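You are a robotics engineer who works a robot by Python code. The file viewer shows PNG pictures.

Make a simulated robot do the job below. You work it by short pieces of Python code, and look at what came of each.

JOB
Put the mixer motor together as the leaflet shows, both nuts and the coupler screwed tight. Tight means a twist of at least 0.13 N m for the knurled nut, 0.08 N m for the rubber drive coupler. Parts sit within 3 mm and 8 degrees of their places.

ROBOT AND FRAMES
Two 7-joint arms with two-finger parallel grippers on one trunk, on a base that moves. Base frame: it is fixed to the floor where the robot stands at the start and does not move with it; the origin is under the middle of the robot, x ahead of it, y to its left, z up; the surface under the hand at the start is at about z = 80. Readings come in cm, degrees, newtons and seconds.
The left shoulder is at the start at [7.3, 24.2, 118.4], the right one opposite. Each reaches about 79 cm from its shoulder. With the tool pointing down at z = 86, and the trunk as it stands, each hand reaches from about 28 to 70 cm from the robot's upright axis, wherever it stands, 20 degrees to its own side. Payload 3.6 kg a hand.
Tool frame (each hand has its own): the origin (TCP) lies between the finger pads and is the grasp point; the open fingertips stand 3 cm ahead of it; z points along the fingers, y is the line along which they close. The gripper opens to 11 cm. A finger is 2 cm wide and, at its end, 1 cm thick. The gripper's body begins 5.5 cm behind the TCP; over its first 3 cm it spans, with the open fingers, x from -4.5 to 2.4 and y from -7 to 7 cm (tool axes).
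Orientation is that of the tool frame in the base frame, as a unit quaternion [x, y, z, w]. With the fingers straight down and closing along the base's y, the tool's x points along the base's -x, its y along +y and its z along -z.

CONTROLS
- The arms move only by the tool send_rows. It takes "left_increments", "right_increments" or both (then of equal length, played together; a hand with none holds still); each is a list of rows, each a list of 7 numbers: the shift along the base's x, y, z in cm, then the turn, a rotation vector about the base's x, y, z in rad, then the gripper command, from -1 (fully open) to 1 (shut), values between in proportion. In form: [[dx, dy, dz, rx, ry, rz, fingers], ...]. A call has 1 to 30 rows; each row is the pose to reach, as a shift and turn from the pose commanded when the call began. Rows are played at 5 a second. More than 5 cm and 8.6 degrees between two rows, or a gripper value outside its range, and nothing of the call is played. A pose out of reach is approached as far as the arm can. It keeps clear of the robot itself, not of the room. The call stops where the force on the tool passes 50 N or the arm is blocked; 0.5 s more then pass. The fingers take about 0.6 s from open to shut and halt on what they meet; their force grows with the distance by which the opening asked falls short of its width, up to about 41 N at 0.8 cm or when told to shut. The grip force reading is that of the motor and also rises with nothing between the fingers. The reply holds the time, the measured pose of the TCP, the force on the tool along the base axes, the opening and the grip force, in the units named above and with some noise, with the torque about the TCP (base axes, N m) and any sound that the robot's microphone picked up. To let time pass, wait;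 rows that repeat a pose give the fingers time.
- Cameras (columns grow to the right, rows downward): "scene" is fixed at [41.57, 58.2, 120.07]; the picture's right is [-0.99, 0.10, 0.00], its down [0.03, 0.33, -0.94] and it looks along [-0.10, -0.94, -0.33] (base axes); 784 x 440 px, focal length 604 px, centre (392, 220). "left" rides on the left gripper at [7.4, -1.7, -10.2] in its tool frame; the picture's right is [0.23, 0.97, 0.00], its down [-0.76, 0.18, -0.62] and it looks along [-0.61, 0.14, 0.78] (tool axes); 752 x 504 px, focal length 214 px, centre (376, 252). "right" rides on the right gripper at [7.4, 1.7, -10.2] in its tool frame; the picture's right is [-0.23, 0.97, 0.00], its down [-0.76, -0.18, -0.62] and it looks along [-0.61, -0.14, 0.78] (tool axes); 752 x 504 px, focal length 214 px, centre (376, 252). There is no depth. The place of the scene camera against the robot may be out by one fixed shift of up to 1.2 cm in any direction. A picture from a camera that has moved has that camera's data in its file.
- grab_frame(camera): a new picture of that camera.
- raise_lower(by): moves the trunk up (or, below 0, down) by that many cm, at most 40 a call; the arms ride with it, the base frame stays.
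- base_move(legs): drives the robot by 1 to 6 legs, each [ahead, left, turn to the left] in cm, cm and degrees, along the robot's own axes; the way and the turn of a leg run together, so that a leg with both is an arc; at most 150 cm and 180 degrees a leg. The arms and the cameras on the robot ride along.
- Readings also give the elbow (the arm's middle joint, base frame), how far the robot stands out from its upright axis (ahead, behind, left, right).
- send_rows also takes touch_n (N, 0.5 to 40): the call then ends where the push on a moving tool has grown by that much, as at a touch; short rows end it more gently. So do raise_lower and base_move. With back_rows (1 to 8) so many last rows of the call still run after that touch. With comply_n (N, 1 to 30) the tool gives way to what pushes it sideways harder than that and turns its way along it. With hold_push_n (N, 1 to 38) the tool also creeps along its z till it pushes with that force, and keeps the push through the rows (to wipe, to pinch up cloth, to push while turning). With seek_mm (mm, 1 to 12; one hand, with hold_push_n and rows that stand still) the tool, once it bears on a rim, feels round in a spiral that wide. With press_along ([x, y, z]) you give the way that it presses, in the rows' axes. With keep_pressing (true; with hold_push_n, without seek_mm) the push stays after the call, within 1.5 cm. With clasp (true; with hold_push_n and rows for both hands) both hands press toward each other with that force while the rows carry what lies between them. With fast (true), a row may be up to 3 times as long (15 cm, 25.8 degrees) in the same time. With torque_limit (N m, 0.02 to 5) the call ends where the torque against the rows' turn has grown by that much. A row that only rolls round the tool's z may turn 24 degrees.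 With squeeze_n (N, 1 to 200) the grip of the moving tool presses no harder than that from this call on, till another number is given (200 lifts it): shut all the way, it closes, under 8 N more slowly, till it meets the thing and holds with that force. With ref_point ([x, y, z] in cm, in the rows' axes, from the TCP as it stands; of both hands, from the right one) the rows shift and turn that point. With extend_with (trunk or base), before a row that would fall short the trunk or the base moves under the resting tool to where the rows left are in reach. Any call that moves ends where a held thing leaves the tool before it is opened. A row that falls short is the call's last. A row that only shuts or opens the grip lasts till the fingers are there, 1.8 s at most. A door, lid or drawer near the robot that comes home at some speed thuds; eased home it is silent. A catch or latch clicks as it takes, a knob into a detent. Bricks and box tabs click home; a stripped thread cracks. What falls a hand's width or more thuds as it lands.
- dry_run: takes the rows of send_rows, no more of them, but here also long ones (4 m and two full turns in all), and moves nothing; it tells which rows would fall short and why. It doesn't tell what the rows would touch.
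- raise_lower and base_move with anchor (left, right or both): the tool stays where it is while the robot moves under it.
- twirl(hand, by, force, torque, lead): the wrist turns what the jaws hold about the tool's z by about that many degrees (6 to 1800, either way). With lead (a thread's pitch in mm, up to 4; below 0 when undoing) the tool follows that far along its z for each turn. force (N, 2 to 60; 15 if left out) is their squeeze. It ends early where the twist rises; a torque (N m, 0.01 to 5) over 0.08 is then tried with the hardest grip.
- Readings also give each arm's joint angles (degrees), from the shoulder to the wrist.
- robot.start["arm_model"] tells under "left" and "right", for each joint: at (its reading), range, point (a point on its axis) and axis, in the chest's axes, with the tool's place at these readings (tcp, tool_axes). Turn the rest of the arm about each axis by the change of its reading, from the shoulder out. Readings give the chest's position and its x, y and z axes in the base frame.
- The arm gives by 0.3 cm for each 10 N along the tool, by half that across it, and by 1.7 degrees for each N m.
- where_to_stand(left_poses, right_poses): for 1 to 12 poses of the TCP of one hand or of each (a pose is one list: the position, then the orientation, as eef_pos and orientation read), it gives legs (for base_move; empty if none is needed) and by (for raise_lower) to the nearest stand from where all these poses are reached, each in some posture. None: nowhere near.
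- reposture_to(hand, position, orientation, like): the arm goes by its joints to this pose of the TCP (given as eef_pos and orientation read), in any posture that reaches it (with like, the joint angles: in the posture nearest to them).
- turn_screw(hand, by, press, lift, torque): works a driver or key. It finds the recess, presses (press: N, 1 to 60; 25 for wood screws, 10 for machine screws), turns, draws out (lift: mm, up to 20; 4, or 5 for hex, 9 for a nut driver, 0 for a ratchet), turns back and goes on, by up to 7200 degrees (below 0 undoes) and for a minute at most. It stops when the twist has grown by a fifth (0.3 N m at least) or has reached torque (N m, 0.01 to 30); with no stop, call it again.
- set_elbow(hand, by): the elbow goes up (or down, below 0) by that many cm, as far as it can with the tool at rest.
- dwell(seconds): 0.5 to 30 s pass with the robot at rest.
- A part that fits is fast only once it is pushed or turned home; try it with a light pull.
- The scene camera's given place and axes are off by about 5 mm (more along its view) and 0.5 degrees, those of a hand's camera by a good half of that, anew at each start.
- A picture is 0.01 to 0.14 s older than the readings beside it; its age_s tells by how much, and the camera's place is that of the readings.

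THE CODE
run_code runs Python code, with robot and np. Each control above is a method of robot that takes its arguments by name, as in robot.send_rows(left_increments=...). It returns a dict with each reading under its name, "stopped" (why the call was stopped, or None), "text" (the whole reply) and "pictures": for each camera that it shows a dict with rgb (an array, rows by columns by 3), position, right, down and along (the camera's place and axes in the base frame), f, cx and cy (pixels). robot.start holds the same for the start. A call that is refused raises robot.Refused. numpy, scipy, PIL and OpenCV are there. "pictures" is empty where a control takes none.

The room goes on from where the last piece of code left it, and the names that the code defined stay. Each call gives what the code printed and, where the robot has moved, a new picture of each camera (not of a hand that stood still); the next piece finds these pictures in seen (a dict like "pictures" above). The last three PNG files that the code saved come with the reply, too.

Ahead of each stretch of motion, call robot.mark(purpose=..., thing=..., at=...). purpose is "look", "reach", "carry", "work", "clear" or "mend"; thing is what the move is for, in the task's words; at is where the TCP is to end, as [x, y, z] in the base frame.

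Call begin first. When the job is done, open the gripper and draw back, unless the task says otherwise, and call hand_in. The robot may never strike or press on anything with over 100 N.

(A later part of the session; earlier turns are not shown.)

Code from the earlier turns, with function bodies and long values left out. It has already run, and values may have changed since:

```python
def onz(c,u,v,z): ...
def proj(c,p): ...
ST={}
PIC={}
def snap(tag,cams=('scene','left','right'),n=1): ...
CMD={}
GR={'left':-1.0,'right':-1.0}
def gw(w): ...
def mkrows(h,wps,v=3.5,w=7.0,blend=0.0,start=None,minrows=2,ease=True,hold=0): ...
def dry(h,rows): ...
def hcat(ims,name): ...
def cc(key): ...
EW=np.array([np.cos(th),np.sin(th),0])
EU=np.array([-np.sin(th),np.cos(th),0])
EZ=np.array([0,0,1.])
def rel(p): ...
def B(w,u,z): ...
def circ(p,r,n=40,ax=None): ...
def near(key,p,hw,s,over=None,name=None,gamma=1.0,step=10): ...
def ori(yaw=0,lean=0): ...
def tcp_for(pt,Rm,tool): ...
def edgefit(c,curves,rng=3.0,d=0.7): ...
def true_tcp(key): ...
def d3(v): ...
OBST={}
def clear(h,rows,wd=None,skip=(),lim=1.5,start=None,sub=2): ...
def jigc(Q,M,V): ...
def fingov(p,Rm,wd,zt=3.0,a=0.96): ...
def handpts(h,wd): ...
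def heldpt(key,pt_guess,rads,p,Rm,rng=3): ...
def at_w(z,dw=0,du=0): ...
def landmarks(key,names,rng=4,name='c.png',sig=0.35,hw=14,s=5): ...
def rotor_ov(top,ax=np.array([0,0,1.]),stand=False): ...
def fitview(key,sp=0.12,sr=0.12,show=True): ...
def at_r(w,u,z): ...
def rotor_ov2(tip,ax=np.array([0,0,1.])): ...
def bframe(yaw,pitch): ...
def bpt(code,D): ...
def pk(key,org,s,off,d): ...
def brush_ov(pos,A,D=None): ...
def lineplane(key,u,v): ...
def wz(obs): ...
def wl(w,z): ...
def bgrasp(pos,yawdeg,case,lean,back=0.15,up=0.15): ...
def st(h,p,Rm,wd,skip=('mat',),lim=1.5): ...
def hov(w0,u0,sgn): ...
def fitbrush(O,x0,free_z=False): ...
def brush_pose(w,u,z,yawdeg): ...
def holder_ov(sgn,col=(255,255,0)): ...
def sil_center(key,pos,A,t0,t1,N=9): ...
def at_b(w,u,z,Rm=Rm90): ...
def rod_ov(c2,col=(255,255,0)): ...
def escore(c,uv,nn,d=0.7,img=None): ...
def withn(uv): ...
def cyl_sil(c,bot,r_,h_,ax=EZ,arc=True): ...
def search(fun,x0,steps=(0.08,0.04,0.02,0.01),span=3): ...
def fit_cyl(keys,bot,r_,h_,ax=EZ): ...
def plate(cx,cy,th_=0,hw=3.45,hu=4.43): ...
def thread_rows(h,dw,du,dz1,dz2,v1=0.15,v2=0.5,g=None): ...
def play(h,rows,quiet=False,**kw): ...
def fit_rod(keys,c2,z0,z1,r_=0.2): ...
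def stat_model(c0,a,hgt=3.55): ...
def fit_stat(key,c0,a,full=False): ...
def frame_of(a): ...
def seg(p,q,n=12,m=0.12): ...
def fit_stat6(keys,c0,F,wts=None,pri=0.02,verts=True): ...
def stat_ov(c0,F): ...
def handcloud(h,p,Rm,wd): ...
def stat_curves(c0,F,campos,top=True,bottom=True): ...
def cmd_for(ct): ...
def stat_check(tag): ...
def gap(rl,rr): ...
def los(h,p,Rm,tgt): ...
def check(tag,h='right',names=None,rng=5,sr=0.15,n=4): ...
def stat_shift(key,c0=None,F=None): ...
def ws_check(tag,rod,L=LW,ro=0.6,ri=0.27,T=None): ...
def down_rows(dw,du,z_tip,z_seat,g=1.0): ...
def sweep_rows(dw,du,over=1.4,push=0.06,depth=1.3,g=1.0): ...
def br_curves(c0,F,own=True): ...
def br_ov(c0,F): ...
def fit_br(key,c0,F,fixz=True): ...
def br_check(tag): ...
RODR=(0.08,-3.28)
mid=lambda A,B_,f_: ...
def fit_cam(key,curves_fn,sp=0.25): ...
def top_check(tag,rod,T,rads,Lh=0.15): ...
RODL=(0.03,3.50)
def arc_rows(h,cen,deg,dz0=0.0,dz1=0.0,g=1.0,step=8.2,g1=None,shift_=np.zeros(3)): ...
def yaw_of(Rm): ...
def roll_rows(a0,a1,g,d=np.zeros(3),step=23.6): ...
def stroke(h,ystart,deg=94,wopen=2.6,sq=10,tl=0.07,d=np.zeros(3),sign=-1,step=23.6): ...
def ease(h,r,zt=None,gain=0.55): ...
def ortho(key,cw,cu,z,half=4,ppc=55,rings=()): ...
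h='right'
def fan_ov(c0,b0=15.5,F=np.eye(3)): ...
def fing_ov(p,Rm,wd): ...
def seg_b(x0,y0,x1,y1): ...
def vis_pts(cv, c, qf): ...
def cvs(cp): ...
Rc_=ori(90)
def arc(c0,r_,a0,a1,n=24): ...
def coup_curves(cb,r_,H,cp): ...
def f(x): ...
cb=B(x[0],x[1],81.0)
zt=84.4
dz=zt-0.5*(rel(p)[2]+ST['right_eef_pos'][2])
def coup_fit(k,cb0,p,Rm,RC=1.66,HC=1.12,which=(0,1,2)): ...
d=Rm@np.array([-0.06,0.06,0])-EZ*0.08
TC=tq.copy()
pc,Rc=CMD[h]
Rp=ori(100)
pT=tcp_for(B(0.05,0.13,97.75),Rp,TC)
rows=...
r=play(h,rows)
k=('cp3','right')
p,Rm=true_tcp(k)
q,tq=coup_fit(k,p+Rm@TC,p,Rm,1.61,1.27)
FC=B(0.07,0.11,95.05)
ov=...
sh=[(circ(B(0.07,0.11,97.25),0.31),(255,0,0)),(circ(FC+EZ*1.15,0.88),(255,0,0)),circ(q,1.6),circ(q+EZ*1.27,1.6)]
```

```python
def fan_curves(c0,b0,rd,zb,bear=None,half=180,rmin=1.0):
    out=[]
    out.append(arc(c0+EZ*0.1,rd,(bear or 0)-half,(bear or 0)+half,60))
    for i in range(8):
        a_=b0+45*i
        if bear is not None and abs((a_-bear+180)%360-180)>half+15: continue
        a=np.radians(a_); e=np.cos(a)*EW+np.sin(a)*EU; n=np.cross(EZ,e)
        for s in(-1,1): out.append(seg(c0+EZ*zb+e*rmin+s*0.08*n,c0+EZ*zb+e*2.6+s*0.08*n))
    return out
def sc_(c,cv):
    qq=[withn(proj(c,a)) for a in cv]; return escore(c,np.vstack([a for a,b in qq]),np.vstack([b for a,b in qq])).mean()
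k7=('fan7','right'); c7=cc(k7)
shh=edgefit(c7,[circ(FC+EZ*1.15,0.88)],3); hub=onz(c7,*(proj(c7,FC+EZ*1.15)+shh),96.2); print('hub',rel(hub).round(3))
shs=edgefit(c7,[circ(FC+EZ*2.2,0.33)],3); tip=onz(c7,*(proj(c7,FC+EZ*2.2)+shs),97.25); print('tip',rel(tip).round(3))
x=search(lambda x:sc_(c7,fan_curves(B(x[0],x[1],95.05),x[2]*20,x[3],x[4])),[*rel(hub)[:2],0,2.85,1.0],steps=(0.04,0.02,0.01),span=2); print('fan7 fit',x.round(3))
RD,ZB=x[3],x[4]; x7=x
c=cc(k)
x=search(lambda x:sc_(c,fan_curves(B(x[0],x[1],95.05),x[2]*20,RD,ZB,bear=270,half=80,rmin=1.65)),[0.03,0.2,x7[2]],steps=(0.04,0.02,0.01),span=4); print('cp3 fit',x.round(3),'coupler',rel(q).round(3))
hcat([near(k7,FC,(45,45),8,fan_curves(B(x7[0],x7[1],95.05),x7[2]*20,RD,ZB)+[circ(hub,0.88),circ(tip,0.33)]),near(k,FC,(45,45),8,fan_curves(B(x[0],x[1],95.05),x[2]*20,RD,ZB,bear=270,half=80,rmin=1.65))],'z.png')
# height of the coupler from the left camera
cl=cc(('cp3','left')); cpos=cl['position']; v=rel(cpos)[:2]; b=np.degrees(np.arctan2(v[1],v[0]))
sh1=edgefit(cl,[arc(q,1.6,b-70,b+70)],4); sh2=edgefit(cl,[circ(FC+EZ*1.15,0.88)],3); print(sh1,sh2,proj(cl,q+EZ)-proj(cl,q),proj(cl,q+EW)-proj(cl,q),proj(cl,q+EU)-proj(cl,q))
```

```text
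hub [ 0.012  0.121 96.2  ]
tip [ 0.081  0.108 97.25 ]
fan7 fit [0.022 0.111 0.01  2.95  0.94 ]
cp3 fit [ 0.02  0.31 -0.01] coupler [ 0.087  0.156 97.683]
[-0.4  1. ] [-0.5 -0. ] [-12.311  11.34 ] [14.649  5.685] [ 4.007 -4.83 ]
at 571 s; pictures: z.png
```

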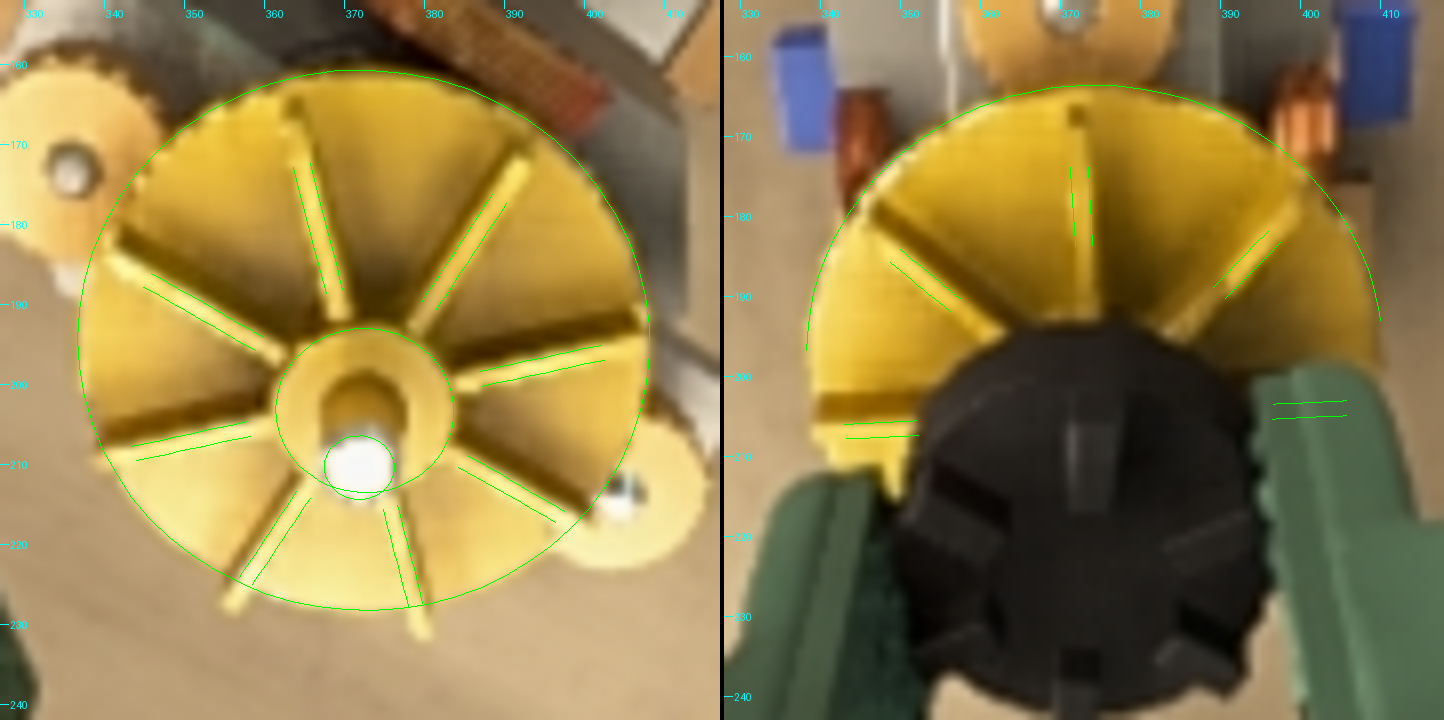

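```python
z0=ST['right_eef_pos'][2]
rows=np.array([[*(-0.01*EW+0.11*EU+z*EZ),0,0,0,1] for z in [0,-0.05]+list(np.arange(-0.2,-1.85,-0.15))])
r=play(h,rows,touch_n=3)
print('went',r['right_eef_pos'][2]-z0,d3(np.array(r['right_contact_force'])),r.get('heard'))
def coup_check(tag):
    snap(tag,n=4); k=(tag,'right'); p,Rm=true_tcp(k)
    q,tq=coup_fit(k,p+Rm@TC,p,Rm,1.61,1.27); print('tcp',rel(p).round(2),'bottom',rel(q).round(3),tq.round(3))
    sh=[(circ(FC+EZ*1.15,0.88),(255,0,0)),circ(q,1.6),circ(q+EZ*1.27,1.6)]
    hcat([near((tag,'scene'),B(0.07,0.11,96.7),(24,22),14,None,gamma=0.8),near((tag,'left'),B(0.07,0.11,96.7),(45,38),8,sh,gamma=0.8)],'z.png')
    return k,p,Rm,q
k,p,Rm,q=coup_check('cp4')
```

```text
t=573.5 right pos [35.09, -31.22, 99.93] F [-1.3, 0.3, -2.2] T [0.01, 0.02, 0.01] w 3.16 gf 23.4 | stopped: stopped in row 11 (right hand): the force on the tool changed by as much as was asked; the commanded pose now lies on the row's line, as far along as the tool got | right joints allow a turn about the tool's z of: [200.0, -230.0] / stopped in row 11 (right hand): the force on the tool changed by as much as was asked; the commanded pose now lies on the row's line, as far along as the tool got
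went -1.0999999999999943 [-1.326 -0.151 -2.2  ] None
tcp [ -0.03   0.29 100.13] bottom [ 0.031  0.271 96.661] [ 0.039 -0.035  3.471]
at 573 s; pictures: scene, right, z.png
```

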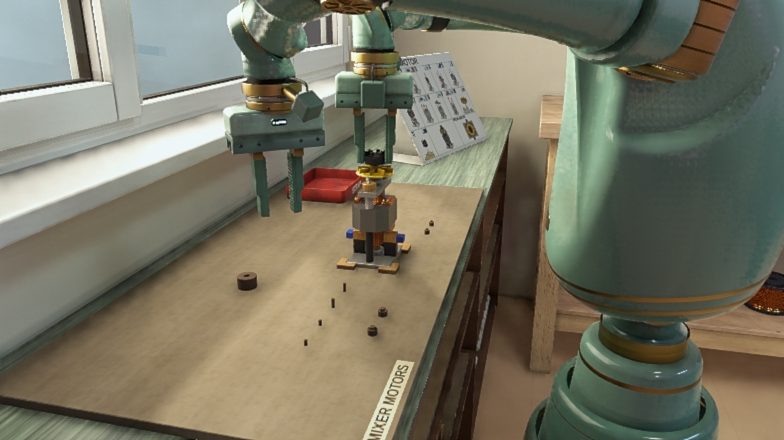

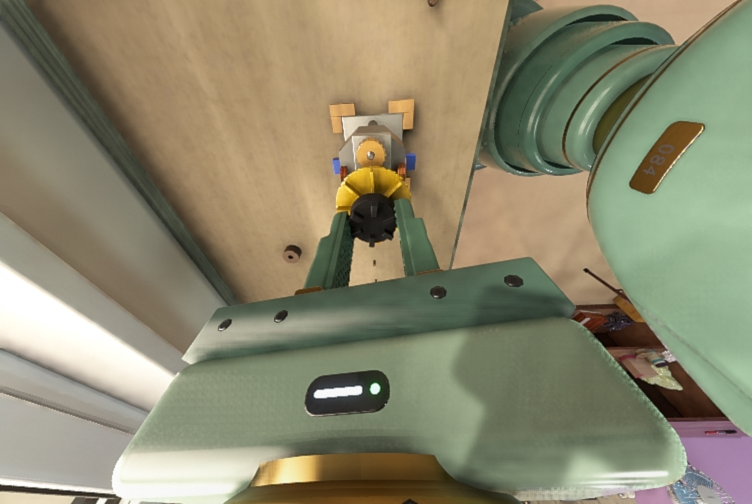

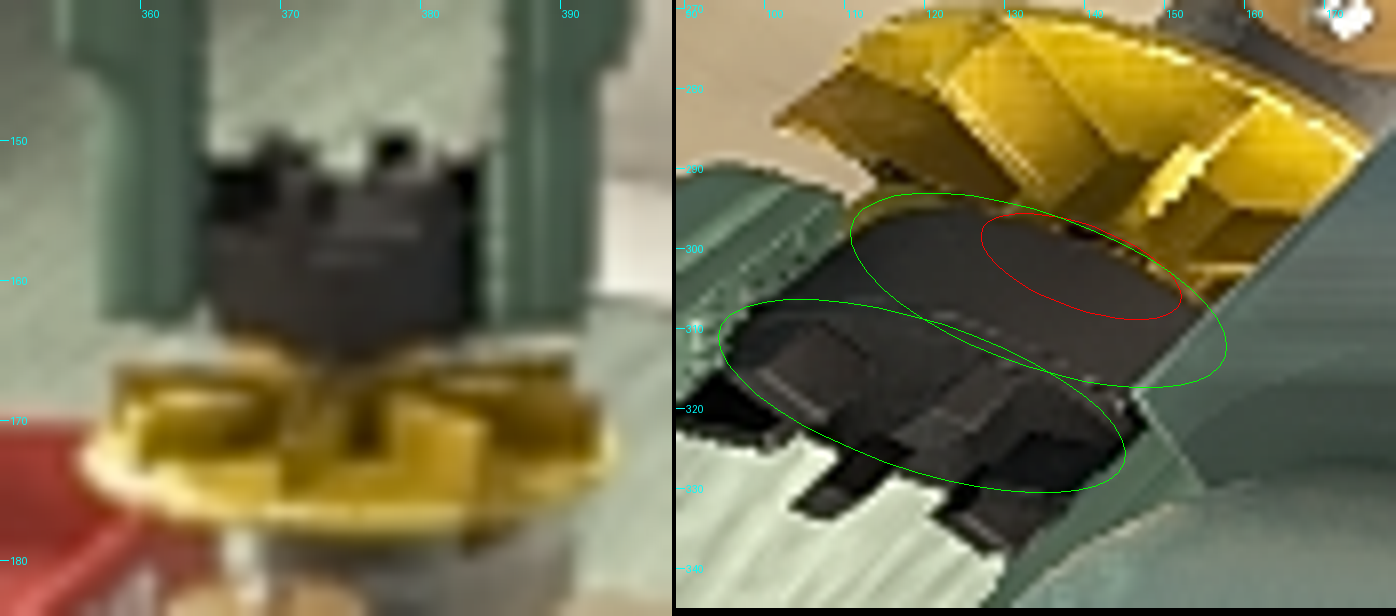

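```python
def lead_rows(deg,lead,g=1,d=np.zeros(3),step=23.6):
    n=int(np.ceil(abs(deg)/step)); return np.array([[*(d*min(1,i/2)+EZ*lead*deg*i/n/360),*(EZ*np.radians(deg*i/n)),g] for i in range(1,n+1)])
rows=lead_rows(-175,0.125,d=-EZ*0.08,step=22)
print(rows.round(2)); print(dry(h,rows))
full=lead_rows(185,0,step=23.5); print(dry(h,full))
try: print(gap(np.zeros((len(rows),7))+[0,0,0,0,0,0,GR['left']],rows), gap(np.zeros((len(full),7))+[0,0,0,0,0,0,GR['left']],full))
except Exception as e: print(e)
def coup_z(tag):
    """height of the coupler's lower rim from the left camera, against the fan's rim"""
    cl=cc((tag,'left')); v=rel(cl['position'])[:2]; b=np.degrees(np.arctan2(v[1],v[0]))
    s0=edgefit(cl,[circ(B(*RODL,94.36),0.98)],3)
    zs=np.arange(96.0,97.0,0.01); best=[]
    for z in zs:
        cv=[arc(B(0.07,0.11,z),1.6,b-55,b+30)]; qq=[withn(proj(cl,a)+s0) for a in cv]
        best.append(escore(cl,np.vstack([a for a,b_ in qq]),np.vstack([b_ for a,b_ in qq])).mean())
    z=zs[int(np.argmax(best))]; print(tag,'rim z %.2f'%z,'score %.1f'%max(best),'nut shift',s0); return z
coup_z('cp4')
```

```text
[[-0.   -0.   -0.05 -0.   -0.   -0.38  1.  ]
 [-0.   -0.   -0.1  -0.   -0.   -0.76  1.  ]
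 [-0.   -0.   -0.1  -0.   -0.   -1.15  1.  ]
 [-0.   -0.   -0.11 -0.   -0.   -1.53  1.  ]
 [-0.   -0.   -0.12 -0.   -0.   -1.91  1.  ]
 [-0.   -0.   -0.13 -0.   -0.   -2.29  1.  ]
 [-0.   -0.   -0.13 -0.   -0.   -2.67  1.  ]
 [-0.   -0.   -0.14 -0.   -0.   -3.05  1.  ]]
every row is in reach
every row is in reach
[9.1, 8.5, 7.7, 6.0, 6.3, 5.9, 6.3, 3.6] [7.6, 6.0, 6.3, 6.1, 7.8, 5.6, 4.3, 3.7]
cp4 rim z 96.67 score 5.2 nut shift [1.5 1.2]
at 573 s; pictures: scene
```

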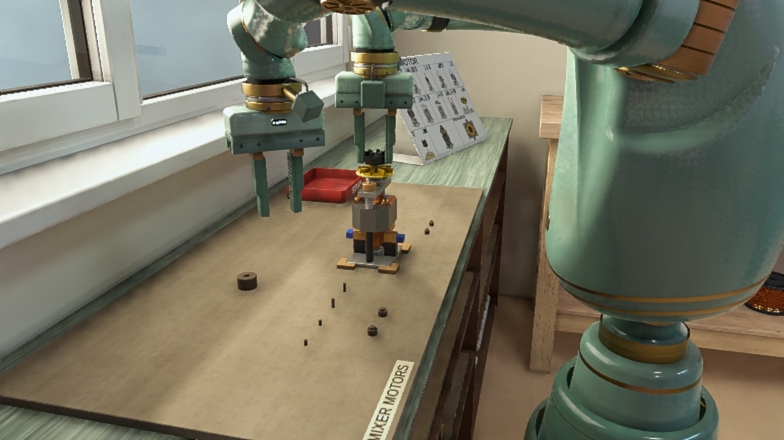

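```python
robot.mark(purpose='work',thing='rubber drive coupler',at=(CMD[h][0]-EZ*0.5).tolist())
try:
    r=play(h,rows,torque_limit=0.12)
except robot.Refused as e:
    print('refused',e)
    r=play(h,[[0,0,-0.12,0,0,0,1]]+roll_rows(0,-175,1,d=-EZ*0.12,step=22),torque_limit=0.12)
print(yaw_of(CMD[h][1]),d3(np.array(r['right_contact_force'])),r.get('heard'))
snap('cp5',n=4); coup_z('cp5')
hcat([near((t,'scene'),B(0,0,90),(26,58),7,None,gamma=0.7) for t in('cp4','cp5')]+[near((t,'left'),B(0,0,96.5),(45,58),5,None,gamma=0.7) for t in('cp4','cp5')],'z.png')
```

```text
t=575.4 right pos [35.05, -31.6, 99.94] F [-3.5, -3.9, 2.6] T [-0.11, 0.09, 0.04] w 3.16 gf 23.3 | stopped: None | right joints allow a turn about the tool's z of: [20.0, -360.0]
-75.06816308046562 [-1.997 -4.845  2.6  ] None
cp5 rim z 96.57 score 4.4 nut shift [ 0.1 -0.7]
at 575 s; pictures: scene, right, z.png
```

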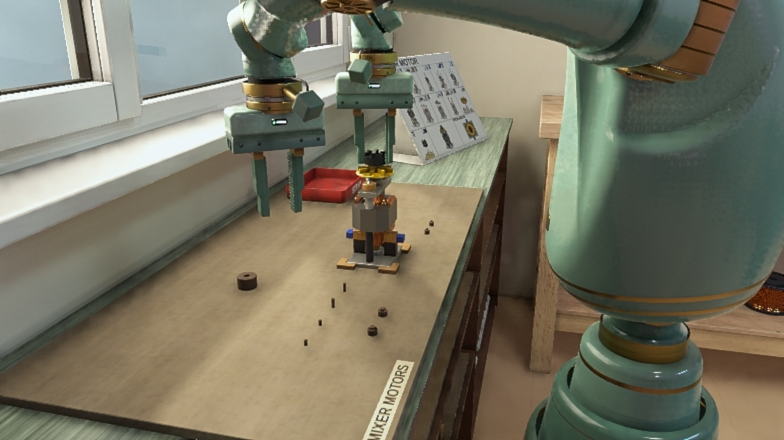

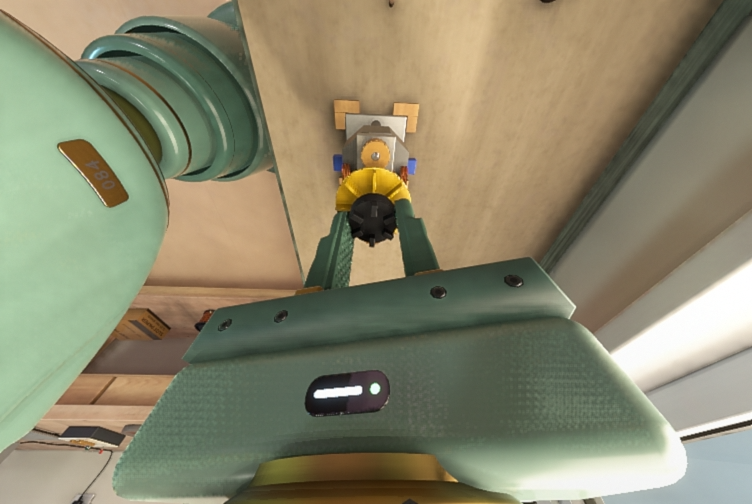

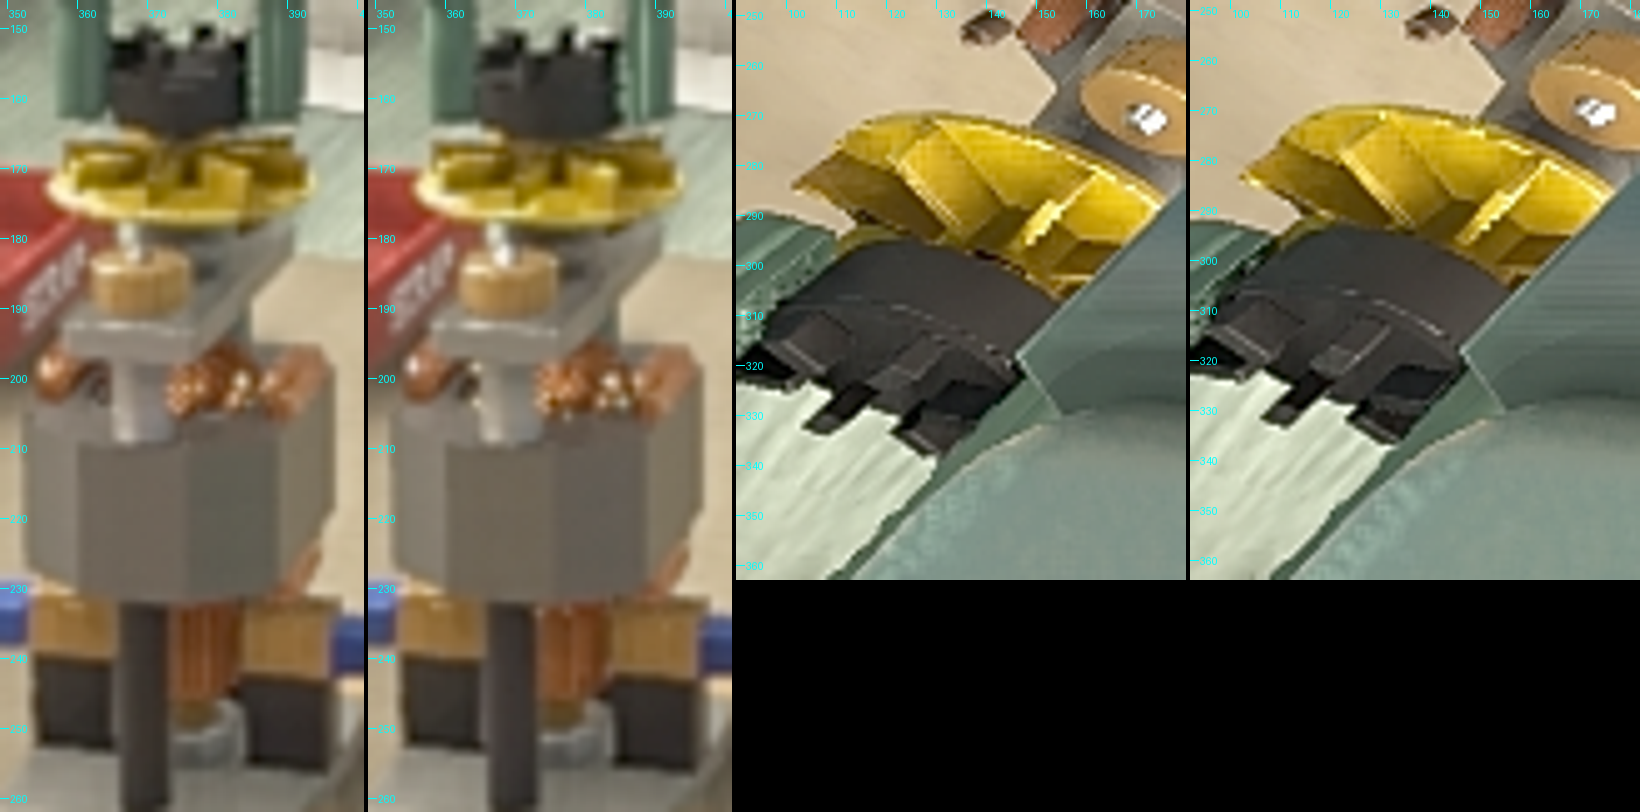

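```python
PCEN=np.array([35.08,-31.41])
def cstroke(zt,ystart=280,deg=354,sq=16,tl=0.1,step=23.6,lead=0.125,wopen=4.1):
    pc,Rc=CMD[h]; y=yaw_of(Rc); y=(y+90)%360-90; back=ystart-y; g=gw(wopen)
    d=np.r_[PCEN-pc[:2],zt-pc[2]]
    rows=[[0,0,0,0,0,0,g],[*d,0,0,0,g]]+roll_rows(0,back,g,d)+[[*d,*(EZ*np.radians(back)),1]]
    r=play(h,rows,quiet=True,squeeze_n=sq)
    print('grip: pos',r[h+'_eef_pos'],'w',r[h+'_gripper_width'],'F',d3(np.array(r[h+'_contact_force'])).round(1),'Tz',r[h+'_torque'][2],r['stopped'])
    if r['stopped']: return r
    r=play(h,lead_rows(-deg,lead,step=step),quiet=True,torque_limit=tl)
    print('t=%.1f'%r['clock'],'pos',r[h+'_eef_pos'],'gf',r[h+'_gripper_force'],'F',d3(np.array(r[h+'_contact_force'])).round(1),'Tz',r[h+'_torque'][2],'yaw %.0f'%yaw_of(CMD[h][1]),r['stopped'],r.get('heard',''))
    return r
print(CMD[h][0],yaw_of(CMD[h][1]))
print(dry(h,np.array(roll_rows(0,355,gw(4.1)))))
```

```text
[ 35.13  -31.32   99.991] -75.06816308046562
every row is in reach
at 575 s; pictures: scene
```

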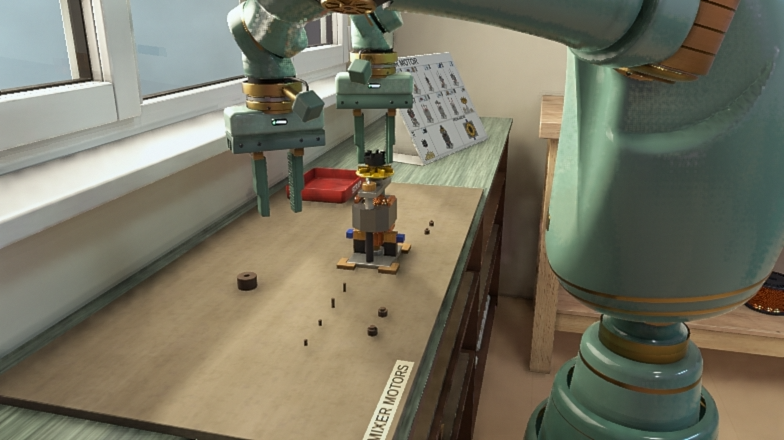

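```python
r=cstroke(99.92)
snap('cp6',n=4); coup_z('cp6')
hcat([near((t,'scene'),B(0,0,90),(26,58),7,None,gamma=0.7) for t in('cp5','cp6')]+[near((t,'left'),B(0,0,96.5),(45,58),5,None,gamma=0.7) for t in('cp5','cp6')],'z.png')
```

```text
grip: pos [35.13, -31.48, 99.75] w 3.2 F [1.3 0.3 0. ] Tz 0.03 None
t=585.0 pos [35.15, -31.38, 99.67] gf 14.9 F [0.2 0.3 2.6] Tz -0.01 yaw -74 None 
cp6 rim z 96.36 score 4.6 nut shift [-0.1 -0.3]
at 585 s; pictures: scene, z.png
```

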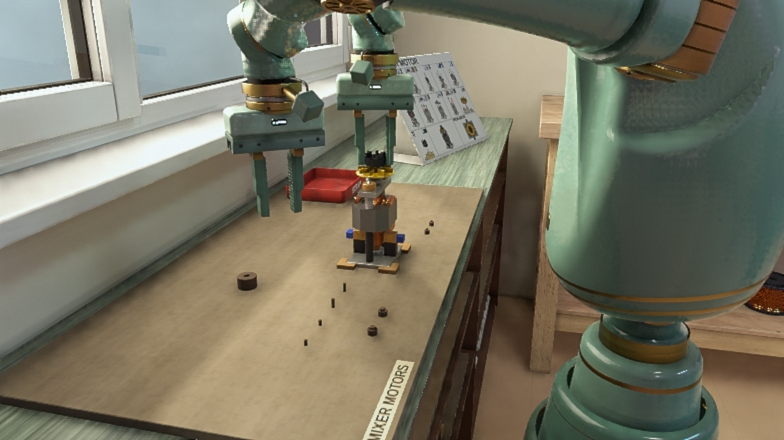

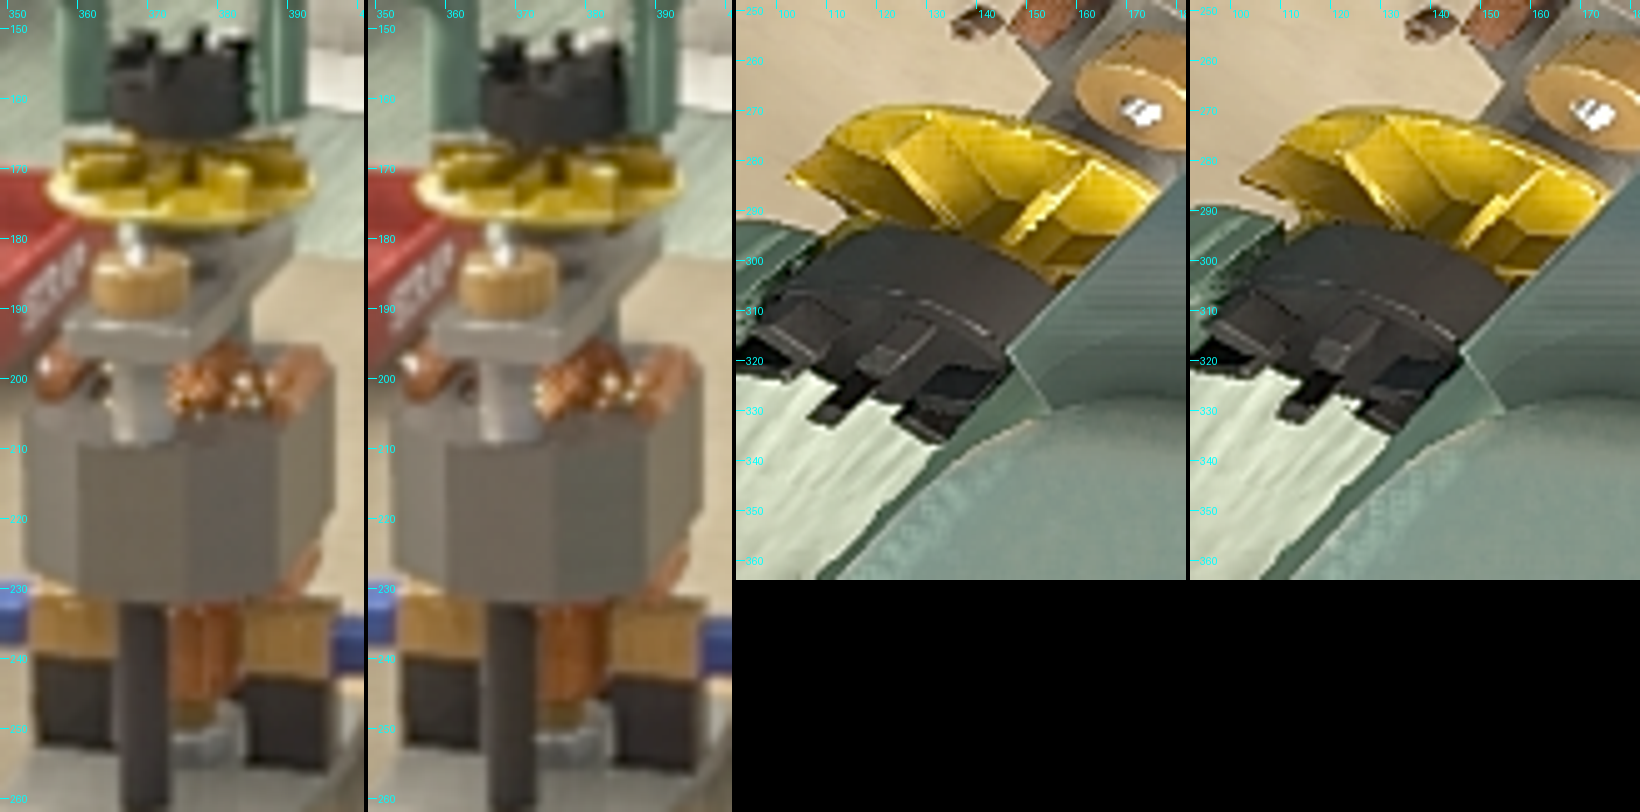

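```python
r=cstroke(99.85,sq=14,tl=0.09)
snap('cp7',n=4); coup_z('cp7')
hcat([near((t,'scene'),B(0,0,96.5),(24,20),12,None,gamma=0.7) for t in('cp6','cp7')],'z.png'); hcat([near((t,'left'),B(0,0,96.5),(45,38),7,None,gamma=0.7) for t in('cp6','cp7')],'z2.png')
```

```text
grip: pos [35.12, -31.41, 99.64] w 3.21 F [-0.1  0.2 -0.1] Tz 0.03 None
t=593.5 pos [35.09, -31.45, 99.62] gf 11.1 F [-0.5 -0.5  2. ] Tz -0.02 yaw -74 None 
cp7 rim z 96.28 score 4.7 nut shift [ 0.2 -0.4]
at 593 s; pictures: scene, z.png, z2.png
```

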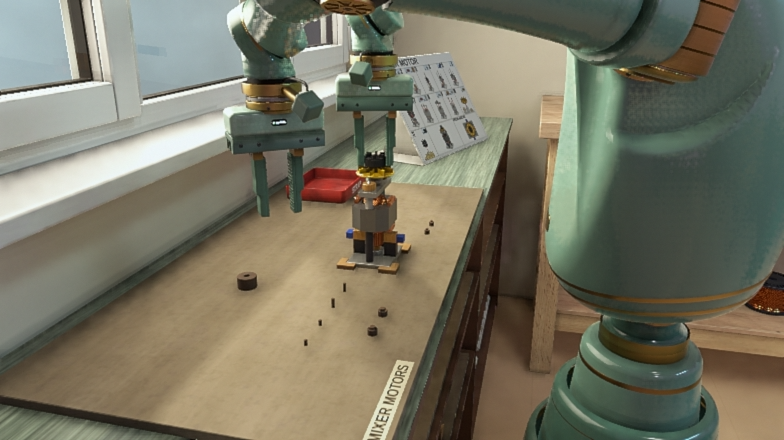

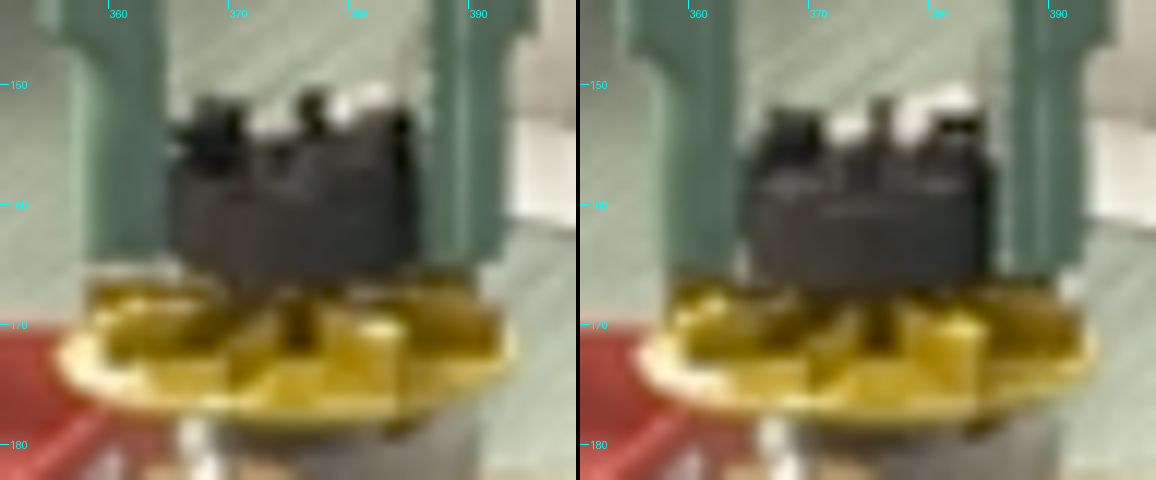

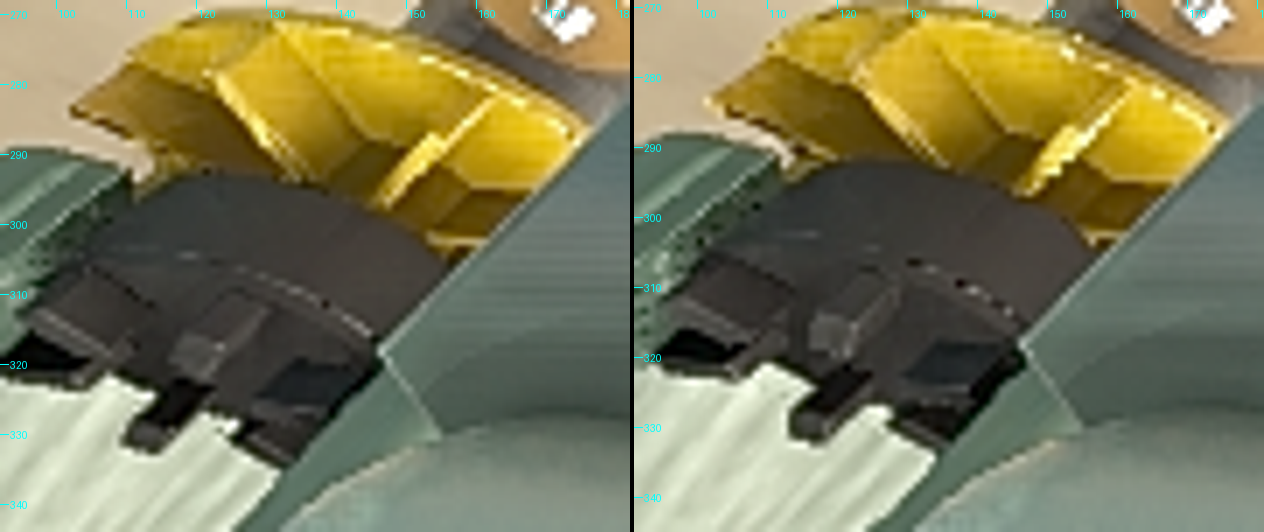

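```python
r=cstroke(99.85,sq=18,tl=0.08,step=15)
snap('cp8',n=4); coup_z('cp8')
hcat([near((t,'scene'),B(0,0,96.5),(24,20),12,None,gamma=0.7) for t in('cp7','cp8')],'z.png'); hcat([near((t,'left'),B(0,0,96.5),(45,38),7,None,gamma=0.7) for t in('cp7','cp8')],'z2.png')
```

```text
grip: pos [35.05, -31.35, 99.76] w 3.21 F [-0.2 -0.3 -0.4] Tz -0.02 None
t=603.5 pos [35.04, -31.45, 99.82] gf 15.8 F [0.6 0.3 0.7] Tz -0.03 yaw -74 None 
cp8 rim z 96.23 score 5.5 nut shift [-0.3 -0.6]
at 603 s; pictures: scene, z.png, z2.png
```

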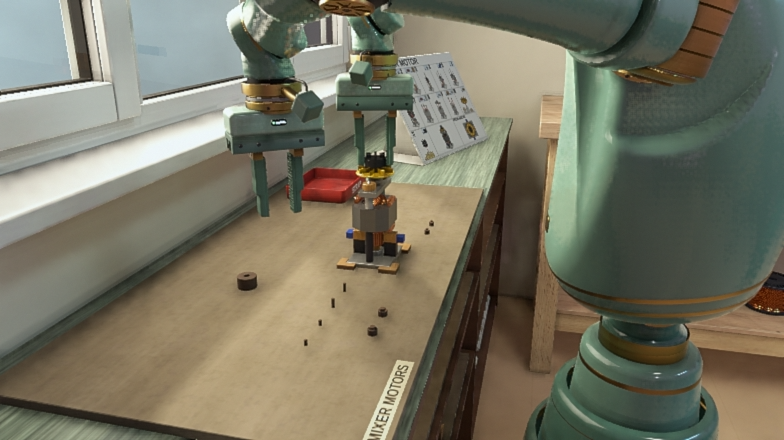

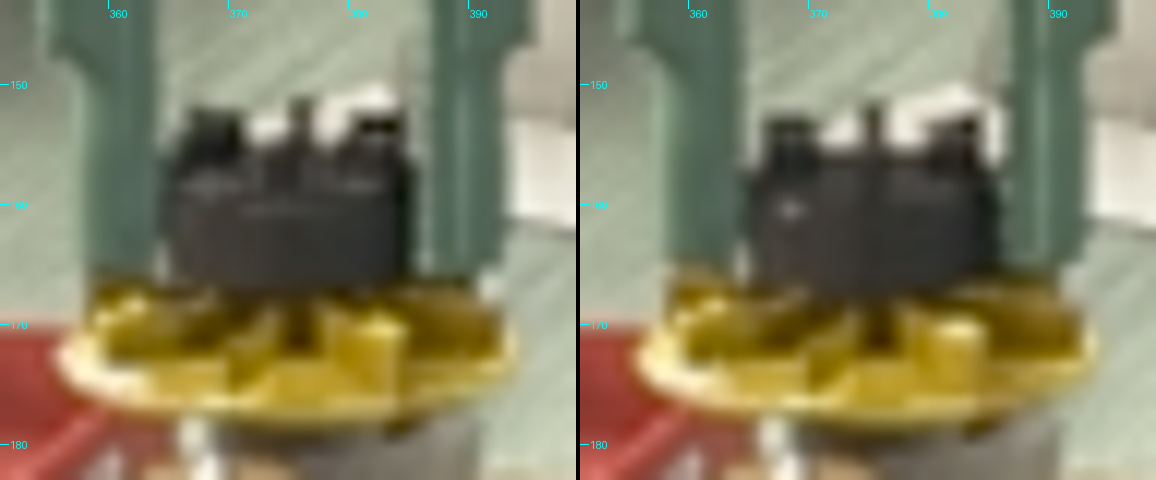

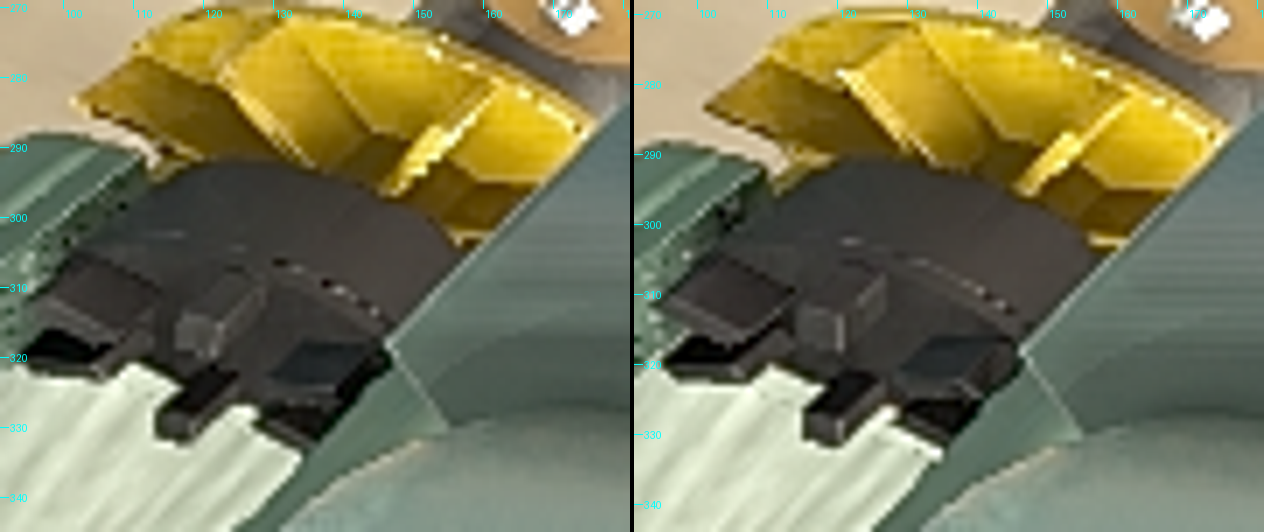

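```python
def dark_edges(tag):
    im=PIC[tag,'scene']['rgb'].astype(float)
    R_=im[:, 368:383, 0].mean(1)   # red channel: coupler dark, fan bright
    G=im[:,372:375,1].mean(1)
    return R_
for t in('cp4','cp5','cp6','cp7','cp8'):
    R_=dark_edges(t); print(t,R_[148:172].round().astype(int))
base=dark_edges('cp8')
for t in('cp4','cp5','cp6','cp7','cp8'):
    R_=dark_edges(t); ys=np.arange(149,158,0.25)
    e=[np.sum((np.interp(ys-s,np.arange(440),R_)-np.interp(ys,np.arange(440),base))**2) for s in np.arange(-1,5,0.05)]
    print(t,'top above cp8 by %.2f cm'%(np.arange(-1,5,0.05)[np.argmin(e)]/6.35))
hcat([near((t,'scene'),B(-0.3,0.8,84.5),(9,12),20,None,gamma=0.7) for t in('cp4','cp6','cp7','cp8')],'z.png')
for t in('fan5','fan6','fan7','cp3','cp4','cp5','cp6','cp7','cp8'):
    print(t,PIC[t,'scene']['rgb'][234:244,372:384,0].astype(float).mean(0).round().astype(int))
```

```text
cp4 [149 123  88  75  56  33  31  35  39  33  34  30  29  30  29  29  44  76  82  76  80  97 102 103]
cp5 [148 142 119  88  67  40  26  28  33  31  30  29  29  30  30  29  31  40  60  67  69  91 109 109]
cp6 [144 149 141 115  95  73  38  28  29  28  33  29  29  29  29  29  29  31  41  56  59  80 101  98]
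cp7 [145 150 159 157 121 108  76  35  28  35  43  34  35  30  28  29  29  30  32  37  53  78  98  99]
cp8 [147 151 162 168 146 119 117  57  26  30  35  36  35  30  29  28  29  30  32  40  50  74 101 101]
cp4 top above cp8 by 0.60 cm
cp5 top above cp8 by 0.49 cm
cp6 top above cp8 by 0.31 cm
cp7 top above cp8 by 0.12 cm
cp8 top above cp8 by 0.00 cm
fan5 [33 60 79 66 77 75 90 72 76 61 51 70]
fan6 [34 62 80 72 79 76 89 76 77 58 50 68]
fan7 [35 62 80 70 77 76 89 72 77 62 51 70]
cp3 [34 62 80 70 77 76 89 72 77 61 52 70]
cp4 [37 68 79 69 76 75 85 71 70 63 60 68]
cp5 [39 73 86 86 82 78 91 86 80 67 65 74]
cp6 [34 61 77 83 85 91 90 84 72 59 58 71]
cp7 [37 62 65 77 72 85 70 82 78 65 61 69]
cp8 [38 70 88 74 88 80 91 73 80 64 57 71]
at 603 s; pictures: z.png
```

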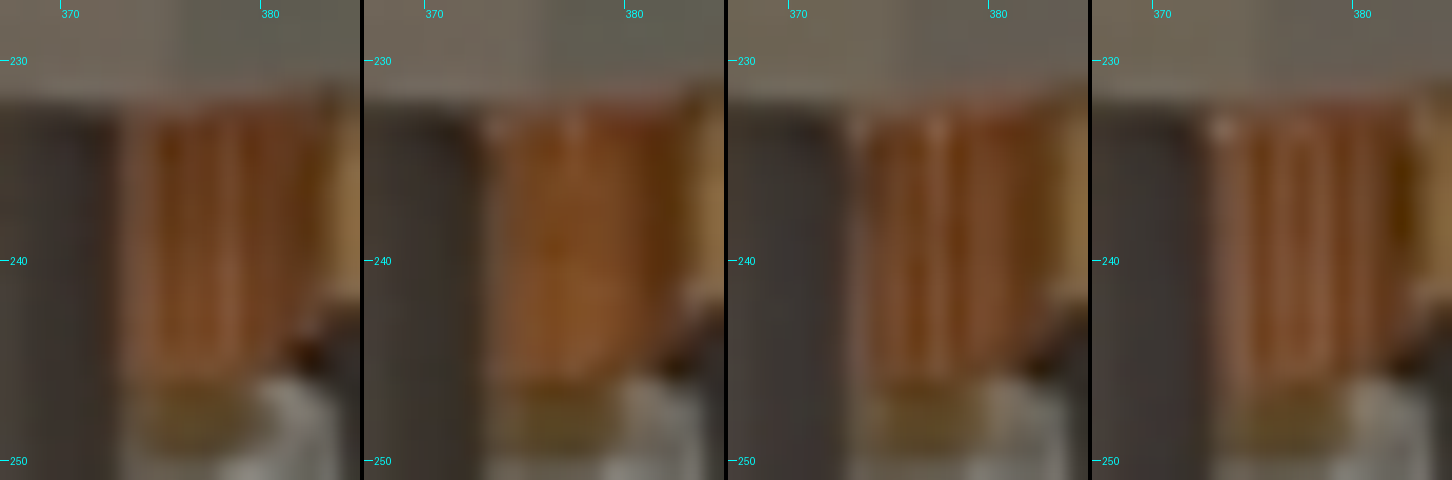

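```python
r=cstroke(99.8,sq=22,tl=0.08,step=13,lead=0.08)
snap('cp9',n=4); coup_z('cp9')
hcat([near((t,'scene'),B(0,0,96.5),(24,20),12,None,gamma=0.7) for t in('cp8','cp9')],'z.png'); hcat([near((t,'left'),B(0,0,96.5),(45,38),7,None,gamma=0.7) for t in('cp8','cp9')],'z2.png')
```

```text
grip: pos [35.16, -31.44, 99.75] w 3.2 F [-0.7 -0.2  1. ] Tz -0.02 None
t=614.7 pos [35.12, -31.39, 99.74] gf 20.2 F [-0.9 -0.2  2.4] Tz 0.01 yaw -74 None 
cp9 rim z 96.23 score 5.1 nut shift [ 0.1 -0.7]
at 615 s; pictures: scene, z.png, z2.png
```

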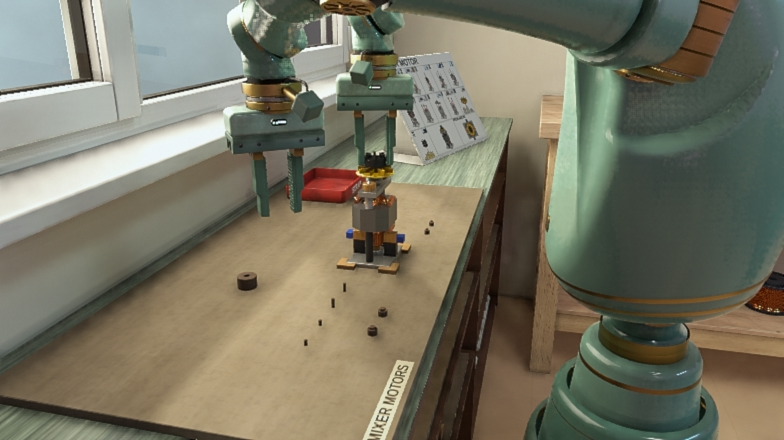

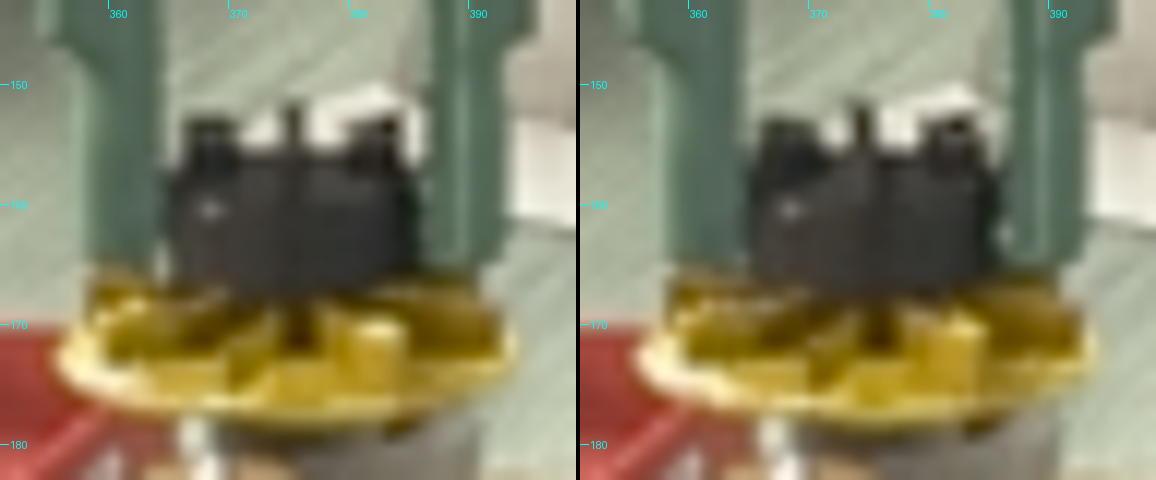

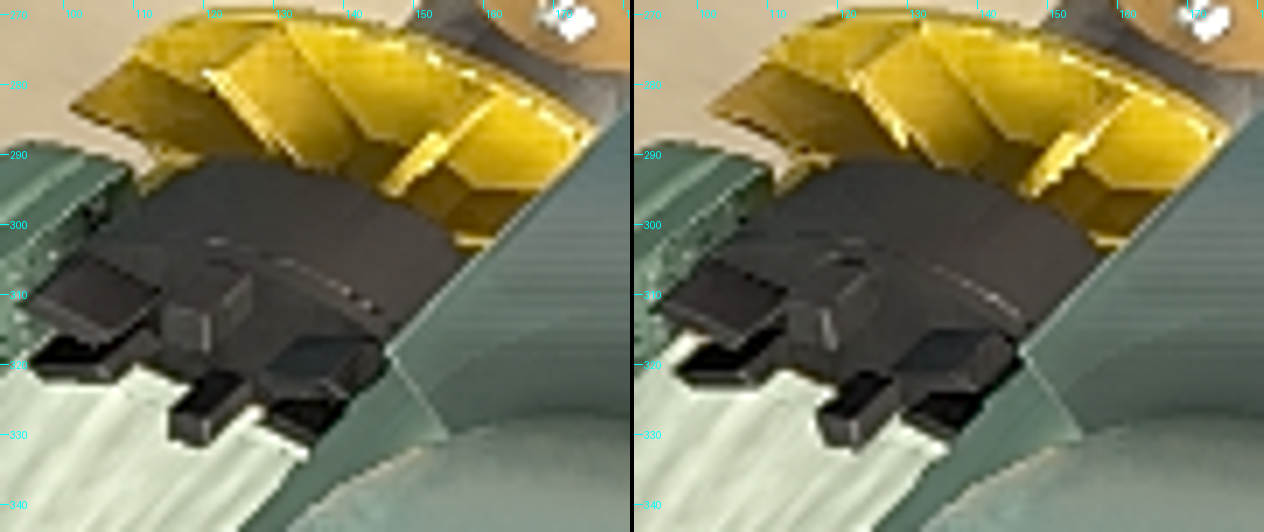

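```python
print(r['text'][-300:]); print([k_ for k_ in r.keys()])
for t in('fan7','cp3','cp4','cp5','cp6','cp7','cp8','cp9'):
    cl=dict(cc((t,'left'))); s0=edgefit(cl,[circ(B(*RODL,94.36),0.98)],3)
    best=[]; bs=np.arange(-22,22.6,0.5)
    for b0 in bs:
        cv=[]
        for i in(1,2,3,4):
            a=np.radians(b0+45*i); e=np.cos(a)*EW+np.sin(a)*EU; n=np.cross(EZ,e)
            if i==1: continue
            for s in(-1,1): cv.append(seg(FC+EZ*ZB+e*1.9+s*0.08*n,FC+EZ*ZB+e*2.75+s*0.08*n))
            cv.append(seg(FC+EZ*0.2+e*2.8,FC+EZ*ZB+e*2.8))
        qq=[withn(proj(cl,a)+s0) for a in cv]; best.append(escore(cl,np.vstack([a for a,b_ in qq]),np.vstack([b_ for a,b_ in qq])).mean())
    print(t,'fan bearing',bs[int(np.argmax(best))],round(max(best),2),round(np.median(best),2))
for t in('cp7','cp8','cp9'):
    im=PIC[t,'scene']['rgb'].astype(float); print(t,im[234:244,372:384,0].mean(0).round().astype(int),' stator edge',im[214:226,391:399,0].mean(0).round().astype(int))
hcat([near((t,'right'),B(0,0,91),(42,30),8,None,gamma=0.7) for t in('cp8','cp9')],'z.png')
hcat([near((t,'scene'),B(0,0,87),(26,45),9,None,gamma=0.7) for t in('cp7','cp8','cp9')],'z2.png')
```

```text
turn about the tool's z of: [20.0, -360.0]
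trunk travel left (down, up): [-30.0, 46.4]
robot x, y, heading: [-4.61, -17.99, -19.6]
stands out: [54.7, 29.6, 50.4, 30.6]
chest position: [0.75, -19.72, 118.43]
chest axes: [[0.9317, -0.3311, -0.1495], [0.3348, 0.9423, -0.0001], [0.1409, -0.05, 0.9888]]
['stopped', 'text', 'clock', 'left_eef_pos', 'left_orientation', 'left_contact_force', 'left_torque', 'left_gripper_width', 'left_gripper_force', 'left_joint angles', 'left_elbow', 'right_eef_pos', 'right_orientation', 'right_contact_force', 'right_torque', 'right_gripper_width', 'right_gripper_force', 'right_joint angles', 'right_elbow', "right joints allow a turn about the tool's z of", 'trunk travel left (down, up)', 'robot x, y, heading', 'stands out', 'chest position', 'chest axes', 'pictures']
fan7 fan bearing 2.0 8.55 4.52
cp3 fan bearing 2.0 7.6 4.13
cp4 fan bearing 0.5 8.11 4.72
cp5 fan bearing 1.0 8.18 4.06
cp6 fan bearing 1.0 9.08 4.72
cp7 fan bearing 2.5 8.56 4.83
cp8 fan bearing 1.0 8.68 4.94
cp9 fan bearing 1.5 8.2 4.91
cp7 [37 62 65 77 72 85 70 82 78 65 61 69]  stator edge [ 94  97  97 101 130 152 189 192]
cp8 [38 70 88 74 88 80 91 73 80 64 57 71]  stator edge [ 94  97  98 102 130 152 189 192]
cp9 [39 67 75 83 83 96 82 84 79 65 58 68]  stator edge [ 94  96  97 102 130 151 187 191]
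at 615 s; pictures: z.png, z2.png
```

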